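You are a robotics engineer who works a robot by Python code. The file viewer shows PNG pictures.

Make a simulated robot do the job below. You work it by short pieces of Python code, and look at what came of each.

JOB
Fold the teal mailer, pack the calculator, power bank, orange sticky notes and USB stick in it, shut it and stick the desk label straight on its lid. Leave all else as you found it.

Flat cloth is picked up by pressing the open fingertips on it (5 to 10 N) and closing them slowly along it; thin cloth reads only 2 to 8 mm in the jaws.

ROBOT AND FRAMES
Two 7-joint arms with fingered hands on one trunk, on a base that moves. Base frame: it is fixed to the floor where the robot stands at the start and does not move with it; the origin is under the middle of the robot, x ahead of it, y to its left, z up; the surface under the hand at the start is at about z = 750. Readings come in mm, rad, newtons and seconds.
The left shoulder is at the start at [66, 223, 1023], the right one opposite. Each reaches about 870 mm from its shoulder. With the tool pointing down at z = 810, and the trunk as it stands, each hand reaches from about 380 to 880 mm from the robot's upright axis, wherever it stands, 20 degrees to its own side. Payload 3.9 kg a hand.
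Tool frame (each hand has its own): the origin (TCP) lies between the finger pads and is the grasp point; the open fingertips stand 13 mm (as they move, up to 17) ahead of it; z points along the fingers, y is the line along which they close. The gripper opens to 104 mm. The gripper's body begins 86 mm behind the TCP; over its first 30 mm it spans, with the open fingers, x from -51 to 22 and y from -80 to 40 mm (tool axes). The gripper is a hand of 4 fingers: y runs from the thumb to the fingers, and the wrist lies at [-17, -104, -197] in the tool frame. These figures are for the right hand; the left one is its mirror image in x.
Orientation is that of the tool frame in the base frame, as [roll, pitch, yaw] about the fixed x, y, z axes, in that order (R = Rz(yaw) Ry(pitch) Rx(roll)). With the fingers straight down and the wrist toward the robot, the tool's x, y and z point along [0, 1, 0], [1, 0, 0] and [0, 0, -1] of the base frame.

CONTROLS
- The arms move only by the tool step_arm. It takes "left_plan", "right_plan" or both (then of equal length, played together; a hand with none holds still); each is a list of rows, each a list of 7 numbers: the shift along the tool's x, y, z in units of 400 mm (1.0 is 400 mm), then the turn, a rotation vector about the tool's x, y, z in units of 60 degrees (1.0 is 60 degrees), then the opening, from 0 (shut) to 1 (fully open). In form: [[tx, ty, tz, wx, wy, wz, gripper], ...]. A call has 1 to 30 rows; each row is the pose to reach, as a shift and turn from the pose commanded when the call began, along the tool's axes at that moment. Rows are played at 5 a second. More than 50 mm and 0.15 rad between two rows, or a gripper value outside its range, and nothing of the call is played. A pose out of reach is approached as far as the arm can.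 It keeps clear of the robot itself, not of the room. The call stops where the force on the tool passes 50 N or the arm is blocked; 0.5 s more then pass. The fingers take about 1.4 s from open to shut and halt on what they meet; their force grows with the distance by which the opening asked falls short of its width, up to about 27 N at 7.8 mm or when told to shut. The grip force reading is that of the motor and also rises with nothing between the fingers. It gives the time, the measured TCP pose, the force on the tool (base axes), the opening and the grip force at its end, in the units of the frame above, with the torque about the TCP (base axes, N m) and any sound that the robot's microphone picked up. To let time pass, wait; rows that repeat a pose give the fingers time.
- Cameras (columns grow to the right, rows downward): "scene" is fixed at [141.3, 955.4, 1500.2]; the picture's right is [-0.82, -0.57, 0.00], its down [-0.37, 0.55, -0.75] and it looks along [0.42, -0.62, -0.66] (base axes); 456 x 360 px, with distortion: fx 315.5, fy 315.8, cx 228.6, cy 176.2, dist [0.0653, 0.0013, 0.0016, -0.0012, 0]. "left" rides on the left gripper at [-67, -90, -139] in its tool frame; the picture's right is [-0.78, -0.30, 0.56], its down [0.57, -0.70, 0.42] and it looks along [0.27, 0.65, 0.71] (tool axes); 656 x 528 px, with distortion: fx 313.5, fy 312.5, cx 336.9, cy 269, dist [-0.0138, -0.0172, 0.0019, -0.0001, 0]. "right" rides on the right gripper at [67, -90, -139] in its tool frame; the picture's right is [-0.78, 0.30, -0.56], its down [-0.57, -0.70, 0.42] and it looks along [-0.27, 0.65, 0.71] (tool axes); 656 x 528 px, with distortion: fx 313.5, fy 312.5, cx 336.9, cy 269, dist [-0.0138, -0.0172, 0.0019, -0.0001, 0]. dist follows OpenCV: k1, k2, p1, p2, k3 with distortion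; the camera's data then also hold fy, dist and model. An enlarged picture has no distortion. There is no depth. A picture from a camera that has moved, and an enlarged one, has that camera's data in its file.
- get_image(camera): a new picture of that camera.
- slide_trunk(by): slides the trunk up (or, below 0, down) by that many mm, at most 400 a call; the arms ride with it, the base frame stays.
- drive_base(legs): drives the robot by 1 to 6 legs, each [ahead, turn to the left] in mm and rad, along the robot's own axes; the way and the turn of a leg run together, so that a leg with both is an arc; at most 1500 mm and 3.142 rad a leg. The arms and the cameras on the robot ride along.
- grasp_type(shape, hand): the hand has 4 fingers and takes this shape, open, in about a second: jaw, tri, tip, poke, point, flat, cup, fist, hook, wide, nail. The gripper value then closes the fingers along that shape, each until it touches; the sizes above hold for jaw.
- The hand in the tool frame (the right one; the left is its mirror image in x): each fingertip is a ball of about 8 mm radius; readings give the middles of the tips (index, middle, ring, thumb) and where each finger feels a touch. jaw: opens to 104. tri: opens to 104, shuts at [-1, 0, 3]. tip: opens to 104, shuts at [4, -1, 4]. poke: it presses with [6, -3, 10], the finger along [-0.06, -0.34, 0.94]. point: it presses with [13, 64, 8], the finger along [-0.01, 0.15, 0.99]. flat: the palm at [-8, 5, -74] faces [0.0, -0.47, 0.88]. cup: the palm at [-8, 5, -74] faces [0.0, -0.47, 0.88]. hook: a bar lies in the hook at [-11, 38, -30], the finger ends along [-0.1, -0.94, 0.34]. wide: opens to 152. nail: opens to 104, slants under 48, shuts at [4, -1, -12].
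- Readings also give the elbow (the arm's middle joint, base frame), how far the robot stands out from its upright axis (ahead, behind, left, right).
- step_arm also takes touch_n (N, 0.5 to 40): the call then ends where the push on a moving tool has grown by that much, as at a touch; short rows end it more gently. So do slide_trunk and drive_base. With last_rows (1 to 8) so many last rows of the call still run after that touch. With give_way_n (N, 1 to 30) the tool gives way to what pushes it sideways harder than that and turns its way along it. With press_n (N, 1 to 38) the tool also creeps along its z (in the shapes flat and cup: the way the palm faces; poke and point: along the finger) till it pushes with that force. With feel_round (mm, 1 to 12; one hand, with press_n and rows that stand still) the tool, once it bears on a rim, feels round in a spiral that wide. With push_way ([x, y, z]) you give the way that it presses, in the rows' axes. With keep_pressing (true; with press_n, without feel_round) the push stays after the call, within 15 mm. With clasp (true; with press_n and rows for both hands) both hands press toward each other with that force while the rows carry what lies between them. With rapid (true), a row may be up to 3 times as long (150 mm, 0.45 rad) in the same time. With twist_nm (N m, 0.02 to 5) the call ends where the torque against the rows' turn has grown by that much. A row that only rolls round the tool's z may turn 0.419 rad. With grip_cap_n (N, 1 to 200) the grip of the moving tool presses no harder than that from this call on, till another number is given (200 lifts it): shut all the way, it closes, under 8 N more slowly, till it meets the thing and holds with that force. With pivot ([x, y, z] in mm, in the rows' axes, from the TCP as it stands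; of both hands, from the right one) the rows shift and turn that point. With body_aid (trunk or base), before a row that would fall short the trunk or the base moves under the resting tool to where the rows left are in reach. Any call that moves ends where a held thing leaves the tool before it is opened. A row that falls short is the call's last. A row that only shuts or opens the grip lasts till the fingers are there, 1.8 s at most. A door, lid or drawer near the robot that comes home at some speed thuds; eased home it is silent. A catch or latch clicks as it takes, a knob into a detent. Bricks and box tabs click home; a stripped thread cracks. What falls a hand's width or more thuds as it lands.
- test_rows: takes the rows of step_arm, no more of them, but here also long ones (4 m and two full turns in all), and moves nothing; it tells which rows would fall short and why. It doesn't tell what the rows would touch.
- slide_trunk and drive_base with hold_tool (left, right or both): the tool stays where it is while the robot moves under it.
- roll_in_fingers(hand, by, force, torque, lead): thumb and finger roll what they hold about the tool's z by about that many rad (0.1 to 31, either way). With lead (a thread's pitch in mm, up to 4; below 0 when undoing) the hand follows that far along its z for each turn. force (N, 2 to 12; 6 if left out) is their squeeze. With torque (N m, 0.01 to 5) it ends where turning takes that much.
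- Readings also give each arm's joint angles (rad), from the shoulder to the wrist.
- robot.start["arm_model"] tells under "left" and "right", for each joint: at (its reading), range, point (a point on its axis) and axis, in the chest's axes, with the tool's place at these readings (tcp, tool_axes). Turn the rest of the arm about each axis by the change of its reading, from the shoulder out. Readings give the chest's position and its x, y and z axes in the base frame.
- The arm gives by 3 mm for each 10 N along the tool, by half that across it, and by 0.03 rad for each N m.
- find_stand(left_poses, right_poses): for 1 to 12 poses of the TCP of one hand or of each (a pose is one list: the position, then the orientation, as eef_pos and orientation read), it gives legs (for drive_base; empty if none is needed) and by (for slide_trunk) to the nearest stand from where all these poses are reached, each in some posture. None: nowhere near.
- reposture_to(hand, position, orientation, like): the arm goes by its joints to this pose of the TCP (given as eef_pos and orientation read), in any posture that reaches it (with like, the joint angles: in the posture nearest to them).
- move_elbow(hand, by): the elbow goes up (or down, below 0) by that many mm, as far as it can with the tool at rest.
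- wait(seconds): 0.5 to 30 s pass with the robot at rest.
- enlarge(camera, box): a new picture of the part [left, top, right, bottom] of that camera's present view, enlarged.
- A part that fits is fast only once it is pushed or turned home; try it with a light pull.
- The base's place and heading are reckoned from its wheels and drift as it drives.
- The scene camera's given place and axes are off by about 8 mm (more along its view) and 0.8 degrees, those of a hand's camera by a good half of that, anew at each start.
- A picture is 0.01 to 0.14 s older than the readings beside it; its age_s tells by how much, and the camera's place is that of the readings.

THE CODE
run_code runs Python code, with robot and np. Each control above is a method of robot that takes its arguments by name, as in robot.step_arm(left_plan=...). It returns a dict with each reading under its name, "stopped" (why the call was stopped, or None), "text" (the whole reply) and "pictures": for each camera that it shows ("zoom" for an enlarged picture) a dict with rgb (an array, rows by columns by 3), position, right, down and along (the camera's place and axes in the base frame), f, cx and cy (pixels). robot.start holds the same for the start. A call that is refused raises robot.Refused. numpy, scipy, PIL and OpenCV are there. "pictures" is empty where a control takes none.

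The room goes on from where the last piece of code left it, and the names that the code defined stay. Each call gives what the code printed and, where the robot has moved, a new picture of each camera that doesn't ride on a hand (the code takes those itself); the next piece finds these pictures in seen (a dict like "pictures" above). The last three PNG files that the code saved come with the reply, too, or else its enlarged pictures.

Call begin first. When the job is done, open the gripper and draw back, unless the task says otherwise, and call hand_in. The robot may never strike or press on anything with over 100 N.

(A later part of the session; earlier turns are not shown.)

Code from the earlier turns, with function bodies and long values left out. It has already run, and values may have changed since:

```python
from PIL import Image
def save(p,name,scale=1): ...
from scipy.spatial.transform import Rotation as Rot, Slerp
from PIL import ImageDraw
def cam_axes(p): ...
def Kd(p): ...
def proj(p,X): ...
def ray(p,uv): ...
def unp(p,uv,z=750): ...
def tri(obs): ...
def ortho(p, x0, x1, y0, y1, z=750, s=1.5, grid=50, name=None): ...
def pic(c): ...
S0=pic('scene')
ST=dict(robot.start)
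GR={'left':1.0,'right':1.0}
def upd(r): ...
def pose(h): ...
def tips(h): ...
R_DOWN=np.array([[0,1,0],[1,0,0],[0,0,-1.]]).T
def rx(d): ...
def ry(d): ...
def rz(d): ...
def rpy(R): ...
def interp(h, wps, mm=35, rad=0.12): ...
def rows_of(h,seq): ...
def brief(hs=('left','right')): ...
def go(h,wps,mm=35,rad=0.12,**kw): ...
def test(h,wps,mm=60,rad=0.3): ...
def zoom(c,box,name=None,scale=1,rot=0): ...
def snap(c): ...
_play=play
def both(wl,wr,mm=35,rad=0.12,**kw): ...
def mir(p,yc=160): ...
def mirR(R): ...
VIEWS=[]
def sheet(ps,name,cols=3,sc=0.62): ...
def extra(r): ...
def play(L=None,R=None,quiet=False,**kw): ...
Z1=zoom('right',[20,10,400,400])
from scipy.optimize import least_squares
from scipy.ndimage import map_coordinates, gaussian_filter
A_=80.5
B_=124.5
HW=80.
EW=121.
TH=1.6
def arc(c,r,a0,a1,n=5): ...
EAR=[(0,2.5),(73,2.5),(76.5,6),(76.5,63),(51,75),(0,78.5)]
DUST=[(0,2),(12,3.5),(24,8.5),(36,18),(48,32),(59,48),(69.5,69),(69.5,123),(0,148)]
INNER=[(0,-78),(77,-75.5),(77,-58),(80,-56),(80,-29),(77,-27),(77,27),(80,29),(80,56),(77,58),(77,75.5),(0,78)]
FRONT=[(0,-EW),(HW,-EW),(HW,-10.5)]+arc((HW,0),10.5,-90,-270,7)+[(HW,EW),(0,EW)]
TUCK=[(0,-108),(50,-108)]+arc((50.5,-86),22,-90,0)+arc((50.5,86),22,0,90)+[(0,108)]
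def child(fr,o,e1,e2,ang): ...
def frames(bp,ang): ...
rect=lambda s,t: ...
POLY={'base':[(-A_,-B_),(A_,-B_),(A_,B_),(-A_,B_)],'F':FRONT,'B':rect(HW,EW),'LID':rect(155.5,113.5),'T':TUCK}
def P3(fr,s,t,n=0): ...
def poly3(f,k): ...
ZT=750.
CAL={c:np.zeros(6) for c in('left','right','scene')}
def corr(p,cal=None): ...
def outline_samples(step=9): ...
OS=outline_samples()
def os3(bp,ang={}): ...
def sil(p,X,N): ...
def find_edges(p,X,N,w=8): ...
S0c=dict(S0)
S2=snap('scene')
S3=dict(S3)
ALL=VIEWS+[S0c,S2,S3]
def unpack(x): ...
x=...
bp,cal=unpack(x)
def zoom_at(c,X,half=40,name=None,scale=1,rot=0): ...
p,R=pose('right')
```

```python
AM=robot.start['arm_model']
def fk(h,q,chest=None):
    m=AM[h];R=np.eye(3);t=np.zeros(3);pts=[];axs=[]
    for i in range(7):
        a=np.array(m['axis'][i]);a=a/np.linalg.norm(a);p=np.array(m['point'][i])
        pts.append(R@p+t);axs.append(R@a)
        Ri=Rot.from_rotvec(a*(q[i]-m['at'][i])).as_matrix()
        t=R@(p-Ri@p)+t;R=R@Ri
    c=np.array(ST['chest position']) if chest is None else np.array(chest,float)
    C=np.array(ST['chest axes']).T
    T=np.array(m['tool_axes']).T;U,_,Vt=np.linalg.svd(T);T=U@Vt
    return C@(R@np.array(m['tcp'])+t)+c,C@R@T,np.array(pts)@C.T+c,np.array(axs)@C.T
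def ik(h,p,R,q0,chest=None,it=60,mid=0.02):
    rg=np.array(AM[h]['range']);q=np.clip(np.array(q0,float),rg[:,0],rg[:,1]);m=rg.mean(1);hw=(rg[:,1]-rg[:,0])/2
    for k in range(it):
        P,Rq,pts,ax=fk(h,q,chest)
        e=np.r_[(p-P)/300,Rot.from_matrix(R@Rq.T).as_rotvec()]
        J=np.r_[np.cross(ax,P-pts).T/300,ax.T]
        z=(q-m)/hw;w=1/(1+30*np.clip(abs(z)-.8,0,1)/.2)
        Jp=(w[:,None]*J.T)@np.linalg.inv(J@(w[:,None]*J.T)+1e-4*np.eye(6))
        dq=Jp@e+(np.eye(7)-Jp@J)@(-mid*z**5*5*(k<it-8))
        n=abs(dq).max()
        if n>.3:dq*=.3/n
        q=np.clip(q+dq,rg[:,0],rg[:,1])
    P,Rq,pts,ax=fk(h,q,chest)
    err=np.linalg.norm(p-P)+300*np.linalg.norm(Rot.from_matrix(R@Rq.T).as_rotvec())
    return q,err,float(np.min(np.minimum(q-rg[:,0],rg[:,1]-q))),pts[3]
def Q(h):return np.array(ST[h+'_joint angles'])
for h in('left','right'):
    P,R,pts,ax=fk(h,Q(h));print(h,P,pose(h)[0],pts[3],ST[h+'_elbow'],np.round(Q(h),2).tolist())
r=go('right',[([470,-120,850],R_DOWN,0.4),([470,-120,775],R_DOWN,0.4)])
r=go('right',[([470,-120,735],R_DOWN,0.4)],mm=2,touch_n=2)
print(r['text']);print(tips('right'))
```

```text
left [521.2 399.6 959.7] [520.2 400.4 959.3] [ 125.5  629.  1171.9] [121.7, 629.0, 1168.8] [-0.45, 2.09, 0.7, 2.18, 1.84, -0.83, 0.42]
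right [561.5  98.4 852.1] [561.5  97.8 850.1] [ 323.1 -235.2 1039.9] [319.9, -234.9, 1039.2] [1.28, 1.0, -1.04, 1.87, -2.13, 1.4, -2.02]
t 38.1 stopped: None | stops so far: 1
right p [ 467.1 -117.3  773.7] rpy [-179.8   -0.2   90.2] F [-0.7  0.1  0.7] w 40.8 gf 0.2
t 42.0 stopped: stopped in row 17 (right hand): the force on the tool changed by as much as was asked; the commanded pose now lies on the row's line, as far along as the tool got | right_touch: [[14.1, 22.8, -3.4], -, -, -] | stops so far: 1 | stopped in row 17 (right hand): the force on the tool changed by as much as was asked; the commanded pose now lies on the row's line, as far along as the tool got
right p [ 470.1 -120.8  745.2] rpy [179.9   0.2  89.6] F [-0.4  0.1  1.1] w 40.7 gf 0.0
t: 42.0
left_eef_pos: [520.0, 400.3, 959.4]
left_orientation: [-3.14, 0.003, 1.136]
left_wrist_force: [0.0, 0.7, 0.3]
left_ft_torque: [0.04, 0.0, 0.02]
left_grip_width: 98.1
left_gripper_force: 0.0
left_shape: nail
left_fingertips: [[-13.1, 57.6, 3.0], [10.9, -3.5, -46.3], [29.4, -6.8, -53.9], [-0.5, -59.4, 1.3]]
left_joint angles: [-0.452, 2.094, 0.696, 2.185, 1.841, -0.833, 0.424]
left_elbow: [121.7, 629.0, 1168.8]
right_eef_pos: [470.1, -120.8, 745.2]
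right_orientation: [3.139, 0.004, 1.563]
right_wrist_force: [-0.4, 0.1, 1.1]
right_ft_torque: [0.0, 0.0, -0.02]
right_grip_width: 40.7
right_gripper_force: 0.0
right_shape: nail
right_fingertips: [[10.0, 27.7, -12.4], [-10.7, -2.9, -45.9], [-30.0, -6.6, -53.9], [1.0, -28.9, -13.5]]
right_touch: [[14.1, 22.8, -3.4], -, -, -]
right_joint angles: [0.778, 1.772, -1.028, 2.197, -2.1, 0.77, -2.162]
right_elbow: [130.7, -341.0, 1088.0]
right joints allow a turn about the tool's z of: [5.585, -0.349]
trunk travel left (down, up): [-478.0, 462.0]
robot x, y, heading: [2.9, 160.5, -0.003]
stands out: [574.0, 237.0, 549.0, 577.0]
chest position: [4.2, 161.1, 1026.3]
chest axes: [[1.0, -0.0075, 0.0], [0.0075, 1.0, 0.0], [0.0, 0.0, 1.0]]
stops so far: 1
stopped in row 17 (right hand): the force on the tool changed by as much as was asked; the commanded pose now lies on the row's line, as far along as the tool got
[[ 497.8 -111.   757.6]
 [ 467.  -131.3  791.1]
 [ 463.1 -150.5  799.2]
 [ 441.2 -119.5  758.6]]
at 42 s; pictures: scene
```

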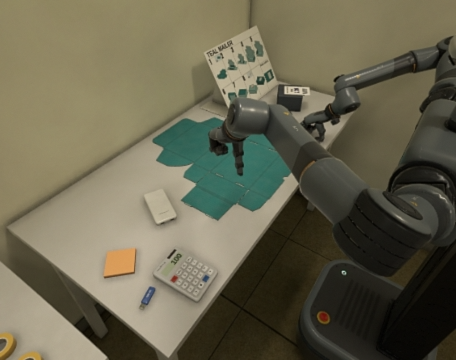

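```python
import re
CMD={h:pose(h) for h in('left','right')}
def sync(h,a=1.0):
    p,R=pose(h);p0,R0=CMD[h]
    CMD[h]=(p0+a*(p-p0),R0@Rot.from_rotvec(a*Rot.from_matrix(R0.T@R).as_rotvec()).as_matrix())
def interp(h,wps,mm=35,rad=0.12):
    p,R=CMD[h];g=GR[h];out=[]
    for w in wps:
        w=list(w)+[None]*(3-len(w))
        p1=p if w[0] is None else np.array(w[0],float);R1=R if w[1] is None else w[1];g1=g if w[2] is None else w[2]
        rv=Rot.from_matrix(R.T@R1).as_rotvec()
        n=max(1,int(np.ceil(max(np.linalg.norm(p1-p)/mm,np.linalg.norm(rv)/rad)-1e-6)))
        for i in range(1,n+1):
            t=i/n;out.append((p+(p1-p)*t,R@Rot.from_rotvec(rv*t).as_matrix(),g+(g1-g)*t))
        p,R,g=p1,R1,g1
    return out
def rows_of(h,seq):
    p0,R0=CMD[h];rows=[]
    for p,R,g in seq:
        rows.append([float(a) for a in np.r_[R0.T@(p-p0)/400,Rot.from_matrix(R0.T@R).as_rotvec()/(np.pi/3),np.clip(g,0,1)]])
    return rows
def upd(r):
    for h in('left','right'):
        if h+'_eef_pos' in r: ST.pop(h+'_touch',None)
    for k,v in r.items():
        if k not in('pictures','text'): ST[k]=v
    return r
def touches(h):
    t=ST.get(h+'_touch');p,R=pose(h)
    if t is None:return {}
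    if isinstance(t,str): t=eval(re.sub(r'-(?=[,\]])','None',t))
    return {n:np.round(p+R@np.array(a,float),1).tolist() for n,a in zip(('idx','mid','ring','th'),t) if a is not None and not isinstance(a,str)}
def extra(r):
    known=('t:','left_','right_','trunk travel','robot x','stands out','chest ','stops so far')
    ls=[l for l in r['text'].split('\n') if l.strip() and not l.startswith(known) and 'joints allow' not in l and l!=r['stopped']]
    return ' | '.join(ls)
def brief(hs=('left','right')):
    for h in hs:
        p,R=pose(h)
        print(' ',h[0].upper(),'p',p,'d',p-CMD[h][0],'F',np.array(ST[h+'_wrist_force']),'w',ST[h+'_grip_width'],'gf',ST[h+'_gripper_force'],touches(h) or '')
def play(L=None,R=None,quiet=False,**kw):
    seqs={h:s for h,s in(('left',L),('right',R)) if s}
    n=max(len(s) for s in seqs.values())
    for h in seqs:
        s=seqs[h]
        if len(s)<n: seqs[h]=s+[s[-1]]*(n-len(s))
    i=0;bad=False
    while i<n:
        j=min(n,i+30)
        a={h+'_plan':rows_of(h,s[i:j]) for h,s in seqs.items()}
        r=upd(robot.step_arm(**a,**kw))
        bad=bool(r['stopped']) or 'short' in extra(r)
        for h,s in seqs.items():
            k=j-1
            if bad:
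                m=re.search(r'row (\d+)',r['stopped'] or extra(r));k=min(j-1,i+int(m.group(1))-1) if m else j-1
            GR[h]=float(np.clip(s[k][2],0,1));CMD[h]=(s[k][0].copy(),s[k][1].copy())
            if bad or 'press_n' in kw or 'give_way_n' in kw: sync(h)
        if bad:break
        i=j
    r['bad']=bad
    if not quiet or bad or extra(r):
        print('t',ST['t'],'STOP: '+r['stopped'][:110] if r['stopped'] else '',extra(r));brief(list(seqs))
    return r
def settle(hs=('left','right'),a=0.5,t=0.5):
    r=upd(robot.wait(seconds=t))
    for h in hs: sync(h,a)
    return r
def shape(h,s):
    r=upd(robot.grasp_type(shape=s,hand=h));GR[h]=1.0
    if r['stopped'] or extra(r):print(r['stopped'],extra(r))
    return r
print(repr(ST['right_touch']),touches('right'))
r=go('right',[([470,-120,800],R_DOWN,0.4)])
# refit with scale
def os3s(bp,sc):
    X,N=os3(bp);c=np.array([bp[0],bp[1],0]);X=X.copy();X[:,:2]=c[:2]+(X[:,:2]-c[:2])*sc;return X,N
x=np.r_[x[:22],1,1];x[3]=749.5
for it,w in enumerate([8,5,4]):
    bp,cal=unpack(x);X,N=os3s(bp,x[22:24])
    E=[find_edges(corr(p,cal),X,N,w*(2 if p is S3 else 1)) for p in ALL]
    def res(x):
        bp,cal=unpack(x);X,N=os3s(bp,x[22:24]);o=[]
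        for k,(p,e) in enumerate(zip(ALL,E)):
            q=corr(p,cal);i=[a[0] for a in e];u=proj(q,sil(q,X[i],N[i]))
            o.append(((u-np.array([a[1] for a in e]))*np.array([a[2] for a in e])).sum(1))
        pr=np.r_[x[4:7]/2.5,x[7:10]/.3,x[10:13]/2.5,x[13:16]/.3,x[16:19]/12,x[19:22]/.8,(x[3]-749.5)/.3]
        return np.r_[np.concatenate(o),pr*5]
    s=least_squares(res,x,loss='soft_l1',f_scale=1.5);x=s.x
    print(np.round(np.median(abs(s.fun)),2))
bp,cal=unpack(x);print(np.round(bp,2).tolist(),{k:np.round(v,2).tolist() for k,v in cal.items()},x[22:].tolist())
```

```text
[[14.1, 22.8, -3.4], None, None, None] {'idx': [493.0, -106.9, 748.6]}
t 42.8  
  R p [ 469.7 -120.   801.9] d [-0.3  0.   1.9] F [ 0.  -0.9 -0.1] w 41.1 gf 0.0 
0.36
0.36
0.36
[599.99, 157.5, -0.08, 749.52] {'left': [-0.23, -0.11, 1.21, -0.06, 0.07, 0.1], 'right': [0.11, -1.6, -3.35, -0.09, -0.02, -0.29], 'scene': [0.48, 5.94, 2.99, 0.15, 0.43, -0.27]} [1.0176426434944519, 1.0188583579483776]
at 43 s; pictures: scene
```

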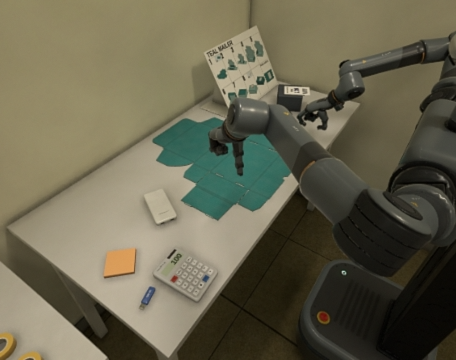

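```python
CAL.update({k:v.copy() for k,v in cal.items()});ZT=749.5
SC=1.018
for k in POLY: POLY[k]=[(a*SC,b*SC) for a,b in POLY[k]]
A_*=SC;B_*=SC;HW*=SC;EW*=SC;HS=81*SC;SH=6.5*SC;LL=155.5*SC;LW=113.5*SC;HI=77*SC
OS=[(k,s*SC,t*SC,a,b) for k,s,t,a,b in OS]
def frames(bp,ang):
    a=lambda k:ang.get(k,0.)
    th=np.radians(bp[2]);z=bp[3] if len(bp)>3 else ZT
    base=(np.array([bp[0],bp[1],z+TH/2]),np.array([np.cos(th),np.sin(th),0]),np.array([-np.sin(th),np.cos(th),0]),np.array([0,0,1.]))
    f={'base':base}
    f['F']=child(base,(-A_,0),(-1,0),(0,1),a('F'));f['B']=child(base,(A_,0),(1,0),(0,1),a('B'))
    for w in 'FB':
        for sd,sg in(('L',1),('R',-1)): f[w+sd]=child(f[w],(0,sg*EW),(0,sg),(1,0),a(w+sd))
    f['LID']=child(f['B'],(HW,0),(1,0),(0,1),a('LID'));f['T']=child(f['LID'],(LL,0),(1,0),(0,1),a('T'))
    for sd,sg in(('L',1),('R',-1)):
        f['S'+sd]=child(base,(0,sg*B_),(0,sg),(1,0),a('S'+sd))
        f['H'+sd]=child(f['S'+sd],(HS,0),(1,0),(0,1),a('H'+sd))
        f['I'+sd]=child(f['H'+sd],(SH,0),(1,0),(0,1),a('I'+sd))
        f['D'+sd]=child(f['LID'],(0,sg*LW),(0,sg),(1,0),a('D'+sd))
    return f
BP=[600.0,157.5,-0.08];ANG={}
rng=np.random.default_rng(0)
def ik_all(h,p,R,chest=None,n=14):
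    rg=np.array(AM[h]['range']);out=[]
    for i in range(n):
        q0=rg[:,0]+(rg[:,1]-rg[:,0])*rng.uniform(.15,.85,7)
        q0[:4]=[.6,1.2,(.8 if h=='left' else -.8),1.7]+rng.normal(0,.3,4)
        q,e,m,el=ik(h,np.array(p,float),R,q0,chest,it=45)
        if e<2:out.append((m,q,el))
    out.sort(key=lambda a:-a[0]);return out
import time;t0=time.time()
for cz in(1026,1200):
  for yaw in(-30,0,45,90,135):
    o=ik_all('right',[600,0,770],rz(yaw)@R_DOWN,[4,161,cz],8)
    s=''
    for sg in(1,-1):
        c=[a for a in o if a[1][5]*sg>0]
        s+=' | '+(f"{c[0][0]:.2f} {np.round(c[0][1],1)} el {np.round(c[0][2])}" if c else 'none')
    print(cz,yaw,s)
print(time.time()-t0)
```

```text
1026 -30  | 0.68 [ 1.5  1.1 -1.5  1.7 -2.1  1.3 -1.5] el [ 322. -234. 1075.] | 0.42 [ 1.   1.  -1.2  2.   0.7 -1.6  1.7] el [ 300. -249.  968.]
1026 0  | 0.70 [ 1.7  1.2 -1.9  1.8 -1.9  0.8 -2. ] el [ 298. -244. 1130.] | 0.49 [ 0.7  0.9 -0.8  2.   0.6 -1.4  1.1] el [ 254. -263.  906.]
1026 45  | 0.45 [ 0.5  0.4  0.1  1.6 -2.4  1.6  2.5] el [ 243. -156.  805.] | 0.61 [ 0.6  0.8 -0.5  1.9  1.1 -1.2 -0. ] el [ 241. -253.  877.]
1026 90  | 0.92 [ 1.3  1.1 -1.5  1.2 -0.8  1.1  1.7] el [ 312. -249. 1033.] | 0.68 [ 1.3  1.1 -1.3  1.5  2.2 -1.1 -1.1] el [ 308. -253. 1047.]
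1026 135  | 0.41 [ 1.5  0.7 -1.8  0.8 -0.6  1.6  0.9] el [ 364. -161. 1042.] | 0.38 [ 1.4  0.8 -1.3  1.1  2.2 -1.6 -1.8] el [ 359. -173. 1035.]
1200 -30  | 0.21 [ 0.2 -0.2  0.1  1.7  2.7  1.3 -2.7] el [157. -12. 926.] | 0.75 [ 1.   0.8 -1.5  1.7  0.5 -1.3  2. ] el [ 307. -220. 1101.]
1200 0  | none | 0.84 [ 0.4  0.6 -0.7  1.7  0.2 -1.1  0.9] el [ 199. -200.  975.]
1200 45  | 0.61 [ 1.1  1.  -1.8  1.3 -0.9  0.3  2.4] el [ 305. -249. 1159.] | 0.89 [ 0.4  0.7 -0.7  1.6  0.9 -0.9 -0.2] el [ 217. -225. 1003.]
1200 90  | 0.83 [ 1.   0.8 -1.4  0.9 -0.9  1.   1.5] el [ 315. -205. 1095.] | 0.98 [ 0.9  0.8 -1.1  1.2  1.9 -1.  -1.2] el [ 308. -215. 1095.]
1200 135  | none | none
3.1958391666412354
at 43 s; pictures: none, as the robot has not moved
```

```python
def trunk(by,**kw):
    r=upd(robot.slide_trunk(by=by,**kw));print('trunk',r['stopped'],ST['chest position'],extra(r))
    for h in('left','right'):sync(h)
def repost(h,p,R,like=None):
    kw={} if like is None else {'like':[float(a) for a in like]}
    r=upd(robot.reposture_to(hand=h,position=[float(a) for a in p],orientation=rpy(R),**kw))
    print(r['stopped'],extra(r));CMD[h]=(np.array(p,float),R.copy());brief([h]);print(np.round(Q(h),2).tolist(),ST[h+'_elbow'])
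    if r['stopped']:sync(h)
r=go('right',[([520,-50,900],R_DOWN,0.4)])
trunk(130)
for yaw in(30,0,-45,-90):
    o=ik_all('left',[600,315,770],rz(yaw)@R_DOWN,None,10)
    s=''
    for sg in(1,-1):
        c=[a for a in o if a[1][5]*sg>0]
        s+=' | '+(f"{c[0][0]:.2f} {np.round(c[0][1],1)} el {np.round(c[0][2])}" if c else 'none')
    print(yaw,s)
p=np.array([540,-60,1020.]);R=rz(20)@R_DOWN
q,e,m,el=ik('right',p,R,[0.5,0.8,-0.7,1.7,0.6,-1.1,0.6]);print(np.round(q,2).tolist(),e,m,el)
print(np.round(Q('left'),2).tolist(),np.round(Q('right'),2).tolist())
```

```text
t 44.1  
  R p [519.7 -49.6 901. ] d [-0.3  0.4  1. ] F [0.5 0.  0.6] w 41.1 gf 0.0 
trunk None [4.2, 160.8, 1153.6] 
30  | 0.59 [ 1.4  0.9 -1.7  1.6 -2.3  1.1 -1.3] el [ 350.  520. 1157.] | 0.52 [ 0.3  0.2 -0.5  1.6 -0.3 -1.5  1.1] el [194. 417. 889.]
0  | 0.55 [ 1.2  1.  -1.5  1.6 -2.3  0.8 -1.9] el [ 315.  567. 1141.] | 0.73 [ 0.3  0.6 -0.6  1.8  0.2 -1.2  0.8] el [202. 514. 924.]
-45  | none | 0.78 [ 0.4  0.7 -0.6  1.7  0.9 -1.  -0.1] el [222. 555. 966.]
-90  | 0.90 [ 0.9  0.8 -1.1  1.  -1.1  1.1  1.6] el [ 308.  542. 1052.] | 0.49 [ 0.6  0.5 -0.3  1.4  1.2 -1.5 -1.1] el [270. 483. 955.]
[0.56, 1.31, -0.36, 2.27, 1.18, -1.29, 0.62] 5.381915810445886e-13 0.24163830447780166 [ 191.  -327.9 1109.5]
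[-0.44, 2.1, 0.68, 2.18, 1.85, -0.83, 0.42] [1.12, 1.57, -0.87, 2.06, -1.8, 1.21, -2.3]
at 46 s; pictures: scene
```

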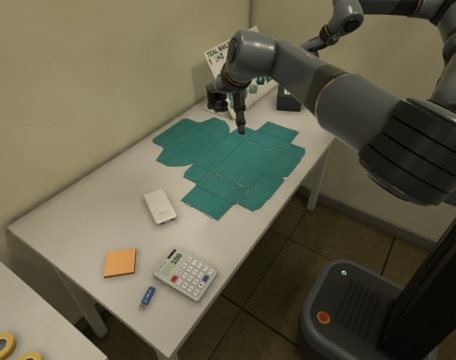

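```python
p=np.array([530,-40,1050.]);R=rz(20)@R_DOWN
q,e,m,el=ik('right',p,R,[0.7,1.2,-0.7,2.0,0.9,-1.3,0.6]);print(np.round(q,2).tolist(),e,m,el)
repost('right',p,R,q)
pl=np.array(mir(p));Rl=mirR(R)
q,e,m,el=ik('left',pl,Rl,q);print(np.round(q,2).tolist(),e,m,el)
repost('left',pl,Rl,q)
settle()
```

```text
[0.65, 1.29, -0.35, 2.3, 1.22, -1.38, 0.68] 3.518666572675547e-13 0.21028501142255918 [ 205.8 -322.9 1116.6]
None 
  R p [ 530.2  -40.3 1049.4] d [ 0.2 -0.3 -0.6] F [ 0.5  0.5 -0.7] w 41.1 gf 0.1 
[0.64, 1.29, -0.35, 2.3, 1.22, -1.37, 0.67] [203.0, -323.5, 1119.4]
[0.6, 1.26, -0.3, 2.31, 1.2, -1.42, 0.67] 2.90490586651332e-13 0.20321490751312732 [ 209.7  640.5 1105.7]
None 
  L p [ 530.7  359.9 1047.9] d [ 0.7 -0.1 -2.1] F [0.6 0.  0.2] w 98.1 gf 0.2 
[0.59, 1.25, -0.3, 2.31, 1.18, -1.42, 0.66] [209.5, 642.6, 1104.7]
at 54 s; pictures: scene
```

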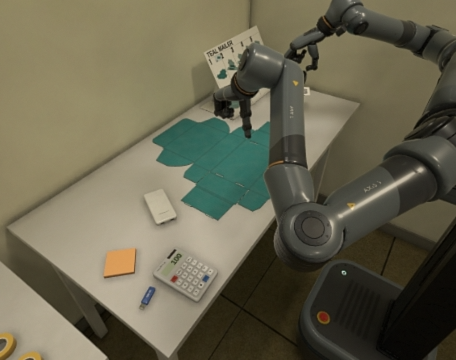

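```python
r=both([([600,270,860],R_DOWN,1)],[([570,-110,930],rz(70)@R_DOWN,0.4)])
ims=[]
for s_ in('point','poke','flat','tip'):
    shape('left',s_)
    if s_=='tip': go('left',[(None,None,0)]);
    print(s_,ST['left_fingertips'],ST['left_grip_width'])
    ims.append(zoom_at('right',pose('left')[0]+[10,0,40],110))
sheet(ims,'a.png',2,1)
```

```text
t 56.1  
  L p [600.4 267.8 862.4] d [ 0.4 -2.2  2.4] F [-0.9  0.2 -0.9] w 98.1 gf 0.1 
  R p [ 570.7 -110.9  930.2] d [ 0.7 -0.9  0.2] F [0.5 0.  0.6] w 41.1 gf 0.1 
point [[-13.5, 64.5, -1.5], [11.2, -7.9, -50.1], [29.8, -9.8, -54.5], [-22.3, 32.6, -26.4]] 0.0
poke [[-5.5, -5.5, 0.1], [10.6, -3.0, -42.6], [30.2, -7.2, -49.9], [-18.2, 2.9, -34.0]] 0.0
flat [[-15.8, 94.2, -22.4], [10.8, 102.1, -15.9], [38.3, 88.0, -14.4], [-43.9, 52.0, -43.6]] 0.0
t 65.2  
  L p [600.8 267.8 862.3] d [ 0.8 -2.2  2.3] F [ 0.5  0.8 -0.3] w 0.1 gf 10.1 
tip [[-7.1, 1.4, 3.1], [11.0, -2.6, -45.9], [30.7, -7.2, -53.2], [0.5, -10.1, 4.7]] 0.1
at 65 s; pictures: scene, a.png
```

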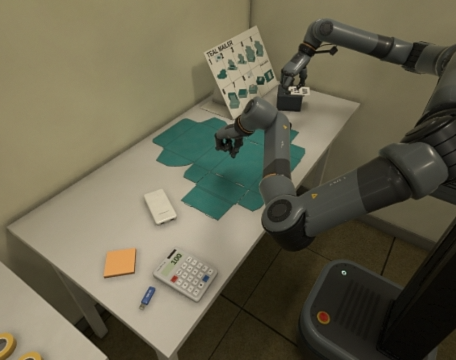

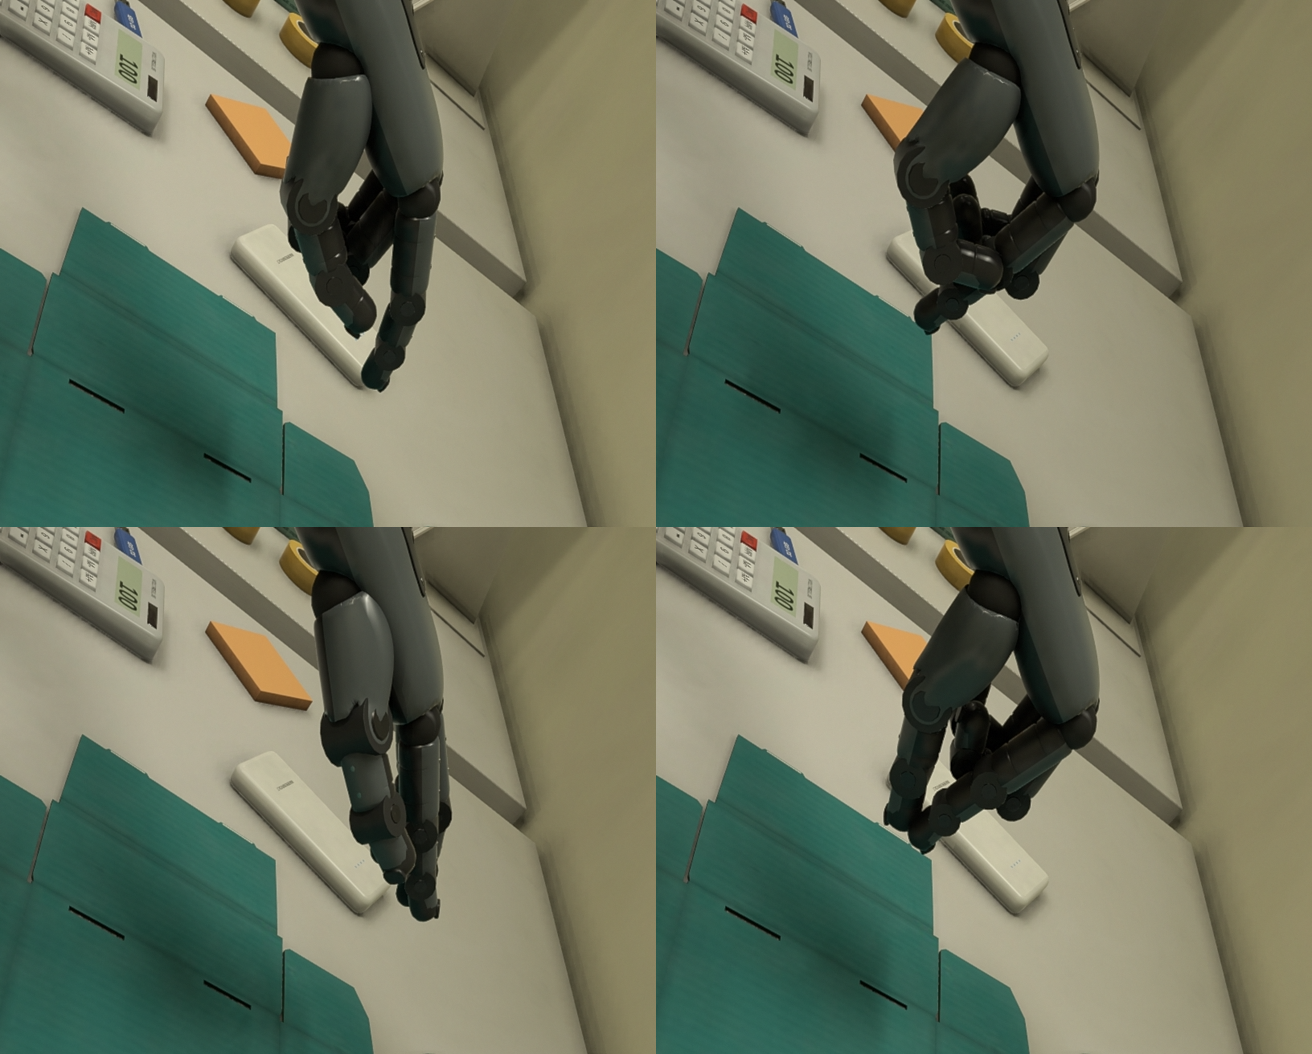

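```python
RLH=rz(-80)@R_DOWN
r=both([([625,225,860],RLH,0.6)],[([480,20,900],rz(10)@R_DOWN,0.45)])
r=go('left',[([625,225,772],RLH,0.6)],quiet=True);settle();print(tips('left'))
r=go('left',[([625,225,755],None)],mm=2,touch_n=3)
r=go('left',[(None,),(None,),(None,),(None,),(None,)],press_n=8,keep_pressing=True)
print(ST['right_fingertips'])
RT=ry(-5)@R_DOWN
NAIL=np.array(ST['right_fingertips'][3])+[0,5,9]
def tcp_for(pt,R,off): return np.array(pt,float)-R@np.array(off,float)
r=go('right',[(tcp_for([426,95,800],RT,NAIL),RT),(tcp_for([426,95,757],RT,NAIL),RT)],quiet=True);settle(['right'])
r=go('right',[(tcp_for([426,95,744],RT,NAIL),RT)],mm=1.5,touch_n=1.5)
p,R=pose('right');print(p+R@NAIL)
zoom_at('left',p+R@NAIL,50,'a.png');zoom_at('right',p+R@NAIL,70,'b.png')
```

```text
t 68.6  
  L p [625.2 224.9 861.1] d [ 0.2 -0.1  1.1] F [0.4 0.2 0. ] w 61.8 gf 0.0 
  R p [481.1  21.6 900.6] d [1.1 1.6 0.6] F [0.  0.3 0.3] w 45.7 gf 0.0 
[[620.7 186.5 771.2]
 [634.4 229.9 820.9]
 [653.  237.9 828.1]
 [616.7 264.8 772.7]]
t 72.2 STOP: stopped in row 7 (left hand): the force on the tool changed by as much as was asked; the commanded pose now li 
  L p [625.4 225.8 765.6] d [0. 0. 0.] F [ 0.7  0.6 -0.4] w 62.1 gf 0.1 {'idx': [617.8, 183.7, 753.4]}
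t 73.8  
  L p [624.5 226.8 765.7] d [0. 0. 0.] F [-1.2  3.4  9.7] w 47.7 gf 0.0 {'th': [613.9, 262.4, 752.5]}
[[10.0, 30.1, -11.4], [-10.7, -2.9, -45.9], [-30.0, -6.6, -53.9], [0.7, -32.2, -13.2]]
t 78.0 STOP: stopped in row 7 (right hand): the force on the tool changed by as much as was asked; the commanded pose now l 
  R p [453.2  94.1 749.3] d [0. 0. 0.] F [0.5 0.3 0.4] w 46.2 gf 0.0 
[425.7  94.8 751. ]
at 78 s; pictures: scene, a.png, b.png
```

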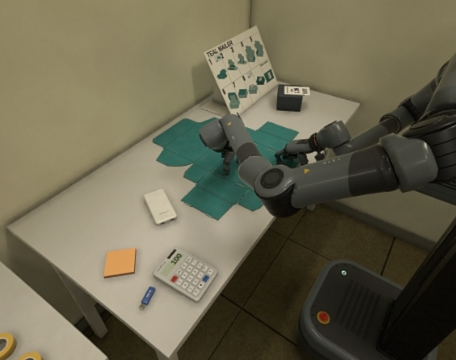

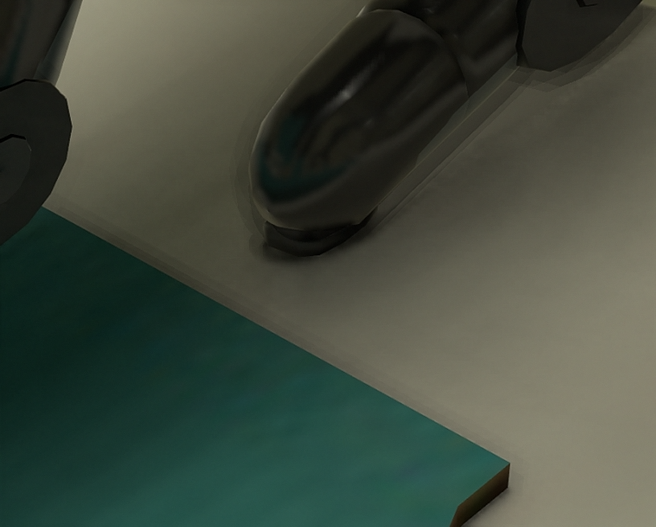

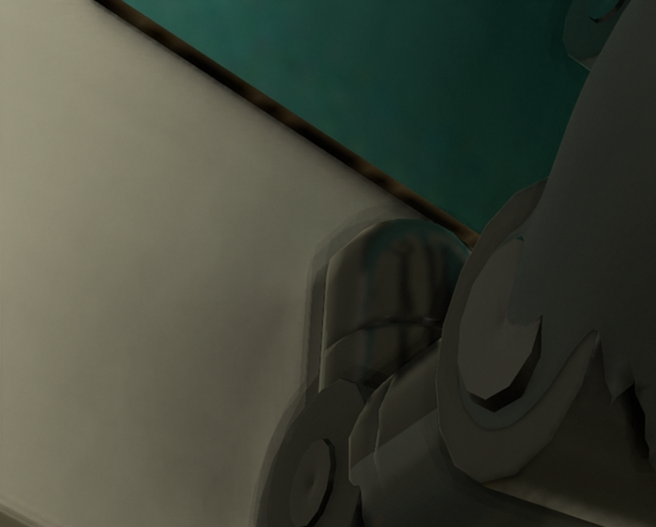

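```python
r=upd(robot.wait(seconds=1));brief();print(ST['left_fingertips'],GR,extra(r));print(tips('left'))
sheet([snap('left'),snap('right')],'a.png',2,1)
```

```text
L p [625.6 224.4 765.7] d [ 1.1 -2.4  0. ] F [-0.7  1.2  8.5] w 64.7 gf 0.0 {'idx': [617.6, 181.7, 754.1], 'th': [612.4, 269.4, 753.5]}
  R p [453.   94.2 749.5] d [-0.2  0.1  0.2] F [-0.3 -0.9 -0.1] w 46.2 gf 0.0 
[[-9.8, 38.6, 4.5], [11.8, -3.4, -45.8], [30.0, -6.8, -53.9], [-0.4, -41.2, 3.5]] {'left': 0.6, 'right': 0.45} 
[[622.6 184.7 761.4]
 [636.7 230.  811.5]
 [654.  236.6 819.5]
 [618.1 264.9 762. ]]
at 79 s; pictures: scene, a.png
```

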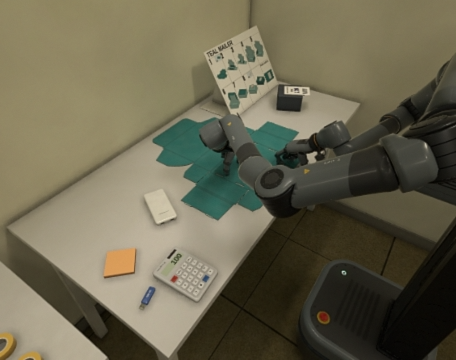

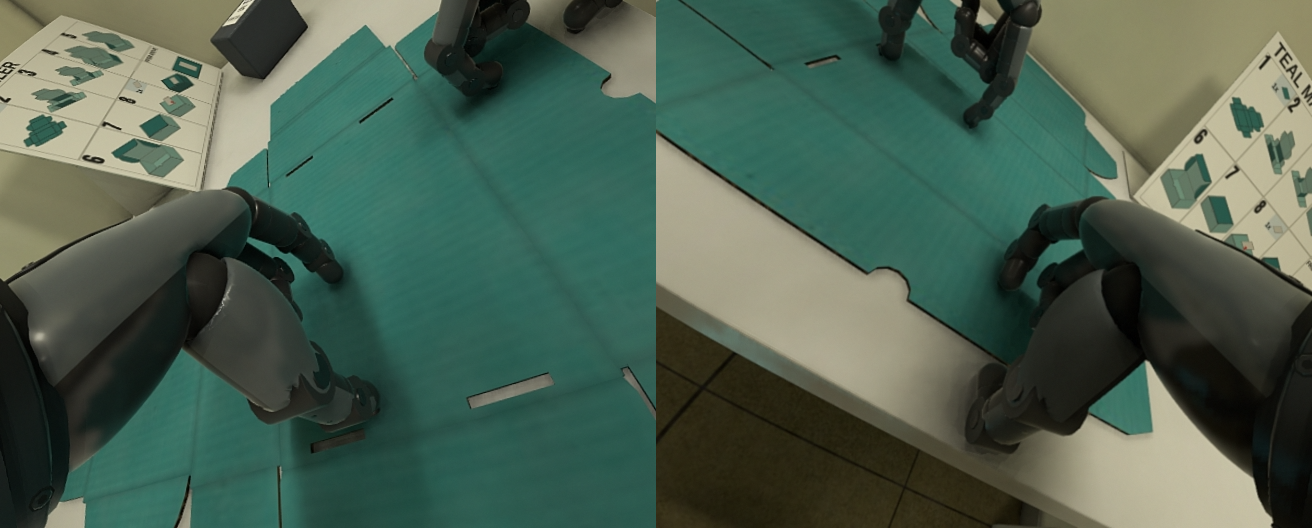

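```python
def rel(h,d,mm=2,R=None,g=None,**kw): return go(h,[(CMD[h][0]+np.array(d,float),R,g)],mm=mm,**kw)
def force(t=0.6,hs=('left','right')):
    r=upd(robot.wait(seconds=t));brief(hs)
rel('right',[0,0,-1.2],quiet=True);force(hs=['right'])
for i in range(4):
    rel('right',[3.5,0,0],mm=1.2,quiet=True);force(hs=['right'])
p,R=pose('right');print(p+R@NAIL,ST['right_fingertips'])
zoom_at('left',p+R@NAIL,50,'a.png');zoom_at('right',p+R@NAIL,70,'b.png')
```

```text
R p [453.7  94.1 749.2] d [0.5 0.  1.1] F [-0.7  0.2  0.8] w 46.2 gf 0.0 {'th': [420.5, 95.5, 749.7]}
  R p [456.8  93.6 748.2] d [ 0.1 -0.5  0.1] F [-0.7  0.8  2.8] w 45.6 gf 0.0 {'th': [425.2, 97.0, 749.0]}
  R p [458.7  93.1 748.6] d [-1.5 -1.   0.5] F [-0.7 -0.5  1.4] w 45.5 gf 0.0 {'th': [424.6, 95.9, 749.5]}
  R p [461.9  92.4 749.3] d [-1.8 -1.7  1.2] F [-2.1  0.1  2.5] w 46.9 gf 0.0 {'th': [432.1, 92.1, 750.2]}
  R p [466.1  92.3 749.5] d [-1.1 -1.8  1.4] F [-2.7 -1.   3.2] w 45.9 gf 0.1 {'th': [436.3, 93.0, 750.9]}
[438.6  93.  751.3] [[10.0, 30.1, -11.4], [-10.7, -2.9, -45.9], [-30.0, -6.6, -53.9], [-0.1, -32.1, -12.9]]
at 87 s; pictures: scene, a.png, b.png
```

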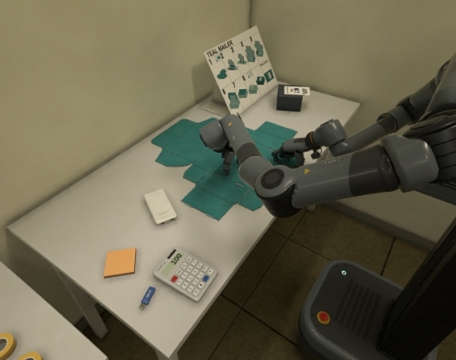

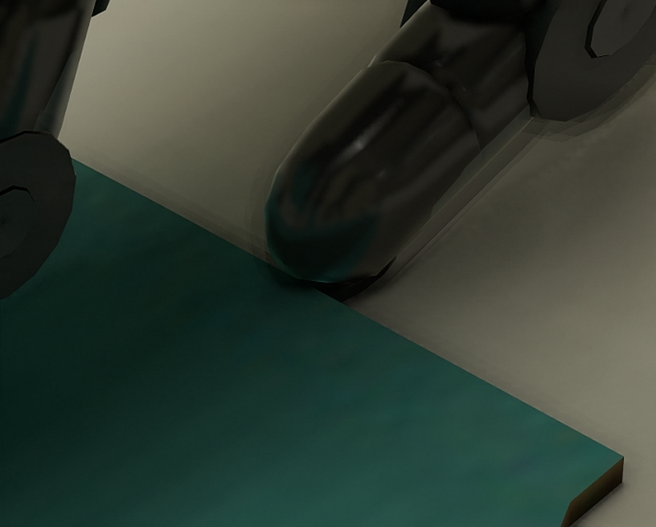

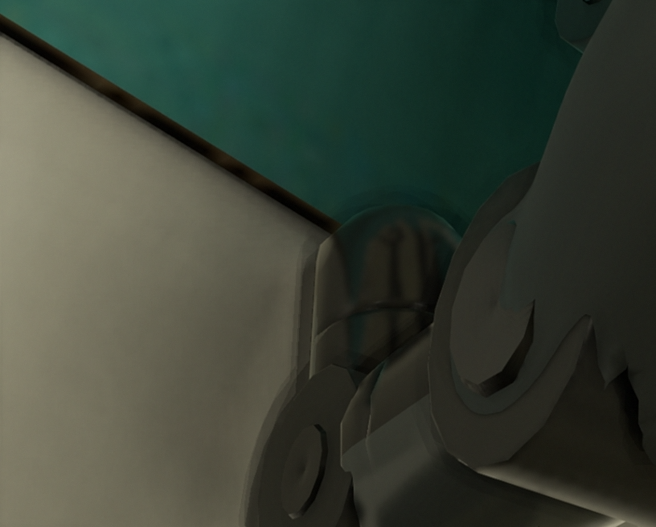

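```python
rel('right',[1.5,0,0],mm=1,quiet=True);force(hs=['right'])
p0=CMD['right'][0].copy()
def arcF(th,r=81.4): t=np.radians(th);return p0+np.array([r*(1-np.cos(t)),0,r*np.sin(t)+1.0])
go('right',[(arcF(t),) for t in np.arange(0,15.1,1.5)],quiet=True);force(hs=['right'])
p,R=pose('right');z1=zoom_at('left',p+R@NAIL,70);z2=zoom_at('right',p+R@NAIL,110)
sheet([z1,z2],'a.png',2,1)
```

```text
R p [468.1  92.5 748.8] d [-0.6 -1.6  0.7] F [-4.5 -1.9  2. ] w 45.9 gf 0.0 {'th': [439.3, 90.7, 751.1]}
  R p [471.3  93.7 770.9] d [-0.2 -0.4  0.7] F [0.4 0.2 0.4] w 46.3 gf 0.0
at 92 s; pictures: scene, a.png
```

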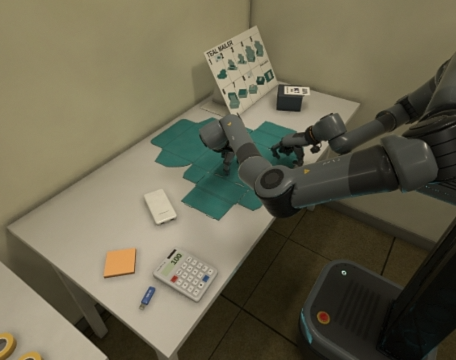

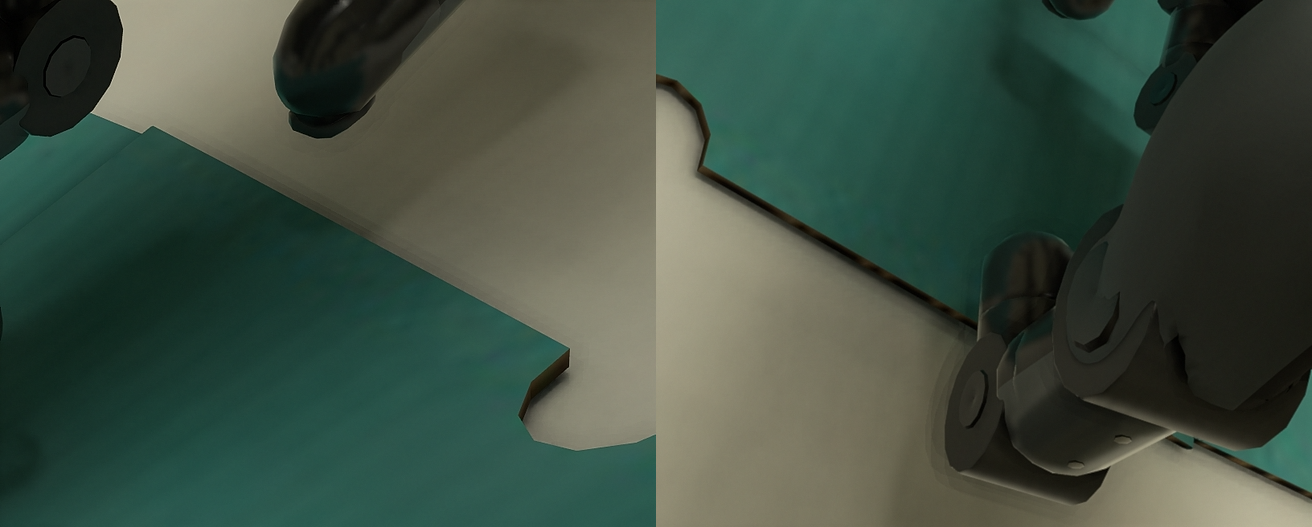

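```python
go('right',[(p0+[-8,0,10],),(p0+[-8,0,0],),(p0+[0,0,0],)],mm=2,quiet=True);force(hs=['right'])
ims=[]
Xn=pose('right')[0]+pose('right')[1]@NAIL
for d in ([1.5,0,0],[0.5,0,2],[0.5,0,2],[0.5,0,2],[0.7,0,3],[0.8,0,3]):
    rel('right',d,mm=1,quiet=True);force(hs=['right'])
    ims.append(zoom_at('left',Xn+[0,20,0],55))
sheet(ims,'a.png',3,.66)
```

```text
R p [466.8  93.8 749.1] d [-1.9 -0.3  1. ] F [-4.1 -2.1  1.7] w 46.5 gf 0.1 {'th': [438.6, 93.3, 751.4]}
  R p [468.1  92.9 747.7] d [-2.1 -1.2 -0.4] F [-3.1 -1.7  2. ] w 46.2 gf 0.1 {'th': [440.0, 91.5, 749.9]}
  R p [469.7  93.  748.6] d [-1.  -1.1 -1.5] F [-2.4 -1.1 -1.3] w 45.8 gf 0.1 {'th': [442.8, 89.7, 751.8]}
  R p [469.7  94.3 751.6] d [-1.5  0.2 -0.5] F [-0.7 -0.4  0.5] w 46.0 gf 0.0 {'th': [443.3, 90.1, 753.8]}
  R p [471.8  92.2 753.2] d [ 0.1 -1.9 -0.9] F [ 0.  -0.5 -0.5] w 45.8 gf 0.0 
  R p [472.5  94.7 757.3] d [0.1 0.6 0.2] F [-0.9 -0.7  0.3] w 45.8 gf 0.0 
  R p [472.5  94.9 759.3] d [-0.7  0.8 -0.8] F [ 0.2  0.9 -0.3] w 45.8 gf 0.0
at 106 s; pictures: scene, a.png
```

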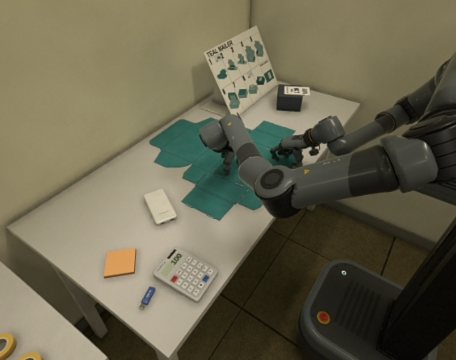

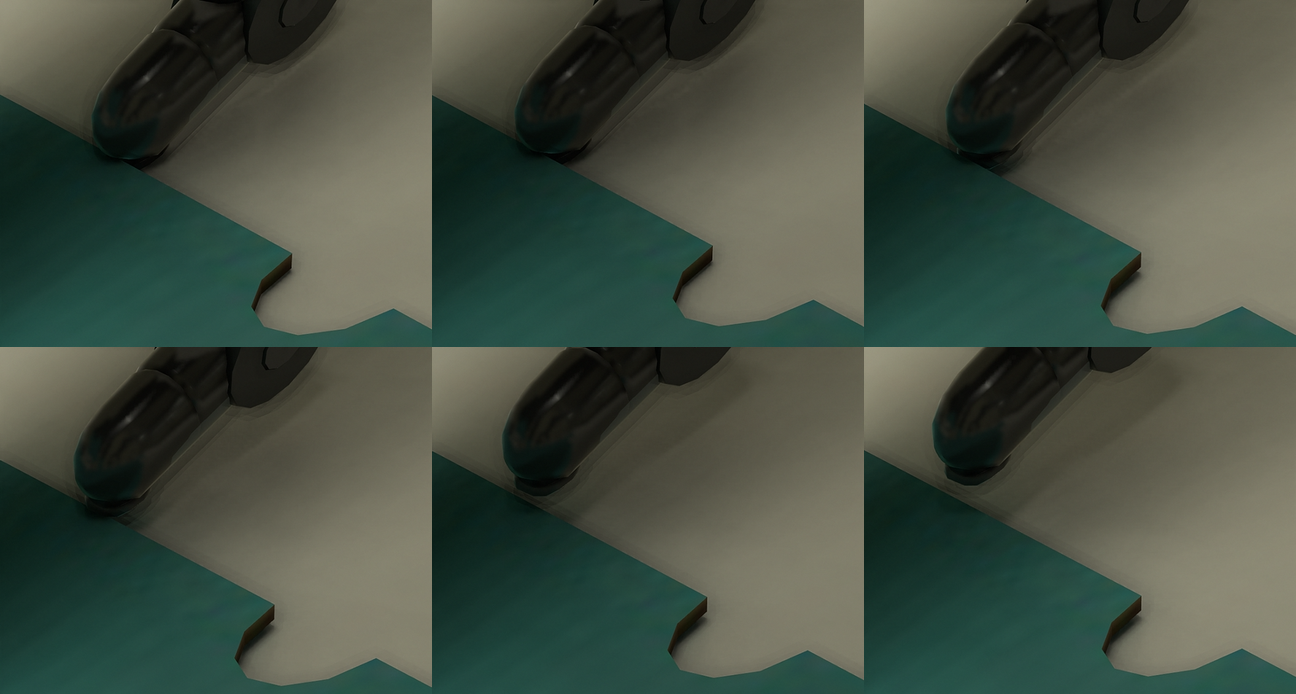

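```python
go('right',[(CMD['right'][0]+[-5,0,60],),([480,-40,940],rz(25)@R_DOWN)],quiet=True)
sync('left')
r=rel('left',[-50,0,0],mm=5,press_n=7);force(hs=['left'])
def fit_flat(ps,bp0,ang={},ws=(14,8,4),skip=()):
    bp=np.array(bp0[:3],float);qs=[corr(p) for p in ps]
    keep=np.array([o[0] not in skip for o in OS])
    for w in ws:
        X,N=os3(bp,ang);E=[find_edges(q,X[keep],N[keep],w) for q in qs]
        def res(b):
            X,N=os3(b,ang);X=X[keep];N=N[keep];o=[]
            for q,e in zip(qs,E):
                if not e:continue
                i=[a[0] for a in e];u=proj(q,sil(q,X[i],N[i]))
                o.append(((u-np.array([a[1] for a in e]))*np.array([a[2] for a in e])).sum(1))
            return np.concatenate(o)
        s=least_squares(res,bp,loss='soft_l1',f_scale=.7);bp=s.x
    print('fit',np.round(bp,2).tolist(),[len(e) for e in E],round(float(np.median(abs(s.fun))),2));return list(bp)
def overlay(p,bp=None,ang=None,sc=1.0,keys=None,name=None):
    q=corr(p);f=frames(bp or BP,ANG if ang is None else ang)
    I=Image.fromarray(p['rgb'].astype(np.uint8));I=I.resize((int(I.width*sc),int(I.height*sc)),Image.LANCZOS);D=ImageDraw.Draw(I,'RGBA')
    for k in (keys or POLY):
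        X=poly3(f,k);X=np.r_[X,X[:1]]
        for a,b in zip(X[:-1],X[1:]):
            u=(proj(q,np.linspace(a,b,8))+.5)*sc-.5
            for c,d in zip(u[:-1],u[1:]):
                if c[0]>-3000 and d[0]>-3000:D.line([tuple(c),tuple(d)],fill=(255,60,60,170))
    if name:I.save(name)
    return I
ps=[snap('left'),snap('right'),snap('scene')]
BP=fit_flat(ps,[555,157,0])
sheet([overlay(p) for p in ps[:2]],'a.png',2,1)
```

```text
t 110.8  
  L p [576.6 224.2 765.9] d [0. 0. 0.] F [2.3 0.3 6.9] w 64.5 gf 0.0 {'idx': [568.6, 180.6, 753.0], 'th': [564.4, 266.4, 753.7]}
  L p [576.2 224.2 765.9] d [-0.4  0.   0. ] F [ 2.2 -0.6  7. ] w 63.9 gf 0.0 {'idx': [569.0, 181.4, 754.2], 'th': [563.7, 266.9, 753.9]}
fit [605.77, 158.61, 1.67] [53, 88, 138] 0.36
at 111 s; pictures: scene, a.png
```

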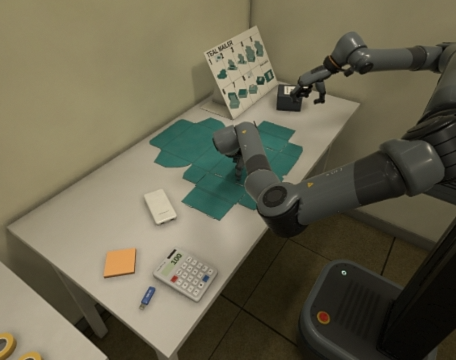

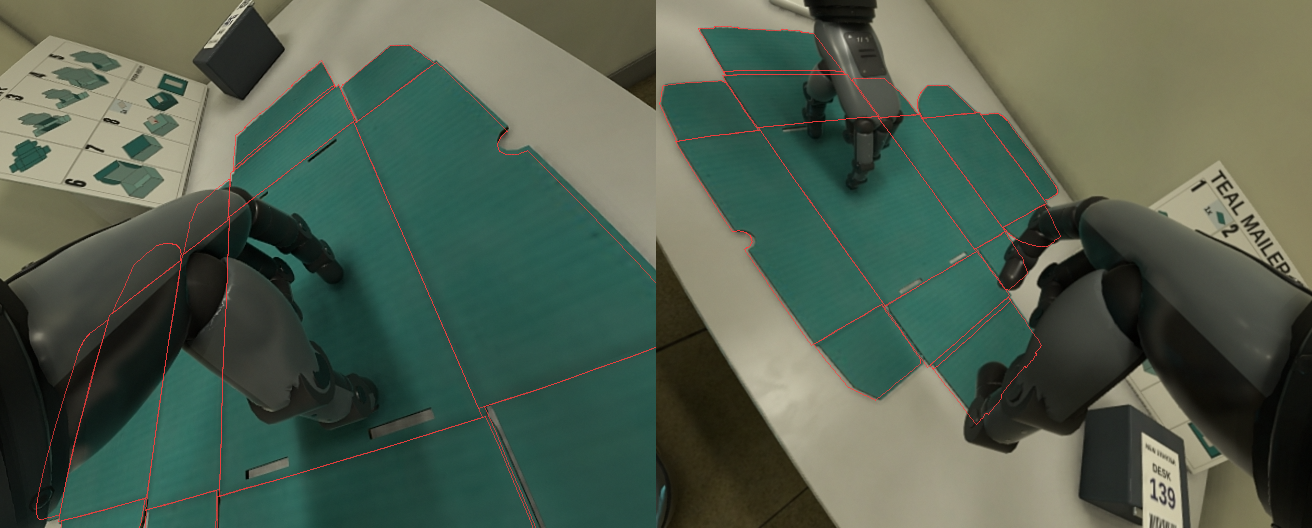

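```python
rel('left',[0,0,90],mm=20,quiet=True)
shape('left','flat');shape('right','flat')
TIPR=np.array(ST['right_fingertips']);TIPL=np.array(ST['left_fingertips']);print(TIPR.tolist(),TIPL.tolist())
RR=rz(25)@ry(8)@R_DOWN@ry(0);RL=mirR(RR)
print((TIPR@RR.T).tolist())
both([(tcp_for([640,240,830],RL,TIPL[1]),RL)],[(tcp_for([640,75,830],RR,TIPR[1]),RR)],quiet=True)
both([(tcp_for([640,240,768],RL,TIPL[1]),RL)],[(tcp_for([640,75,768],RR,TIPR[1]),RR)],mm=15,quiet=True);settle()
for h in('left','right'):
    rel(h,[0,0,-16],mm=2,touch_n=3);rel(h,[0,0,-3],quiet=True)
force();print(tips('left'),tips('right'))
```

```text
[[16.0, 89.8, -19.4], [-10.5, 101.9, -14.4], [-38.2, 93.1, -17.5], [47.9, 51.0, -45.1]] [[-17.8, 96.2, -24.0], [10.6, 105.3, -19.0], [39.2, 96.6, -24.1], [-40.7, 55.8, -46.8]]
[[76.27949295947386, 53.22375843058282, 6.713456067372586], [97.70780927951785, 33.976431579481044, 0.07812120204794386], [101.90745806649105, 5.371191615146972, 4.372675503595388], [31.21708432037737, 67.40856780216565, 37.56326175128148]]
t 120.9 STOP: stopped in row 6 (left hand): the force on the tool changed by as much as was asked; the commanded pose now li 
  L p [535.9 275.4 753.4] d [0. 0. 0.] F [-0.6  0.4  1.5] w 0.0 gf 0.0 {'mid': [639.0, 240.2, 752.0]}
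t 123.7  
  R p [542.7  41.3 753.3] d [-0.5  0.   1.4] F [-0.1 -0.1  1.1] w 96.0 gf 0.0 {'mid': [646.5, 77.3, 753.7]}
  L p [537.5 274.7 752.3] d [ 1.6 -0.7  1.9] F [-1.1  1.   4.2] w 0.0 gf 0.0 {'mid': [639.9, 239.3, 752.7]}
  R p [544.3  41.5 752.1] d [1.1 0.2 3.2] F [1.  0.7 4.4] w 96.0 gf 0.2 {'mid': [646.7, 76.9, 752.7], 'ring': [645.8, 47.9, 753.1]}
[[619.4 217.2 763.9]
 [640.2 239.1 757.4]
 [643.7 268.7 764.1]
 [576.  212.  791.6]] [[625.7  96.8 764. ]
 [646.6  77.  758.5]
 [646.   47.2 759.8]
 [582.4 104.7 791.9]]
at 125 s; pictures: scene
```

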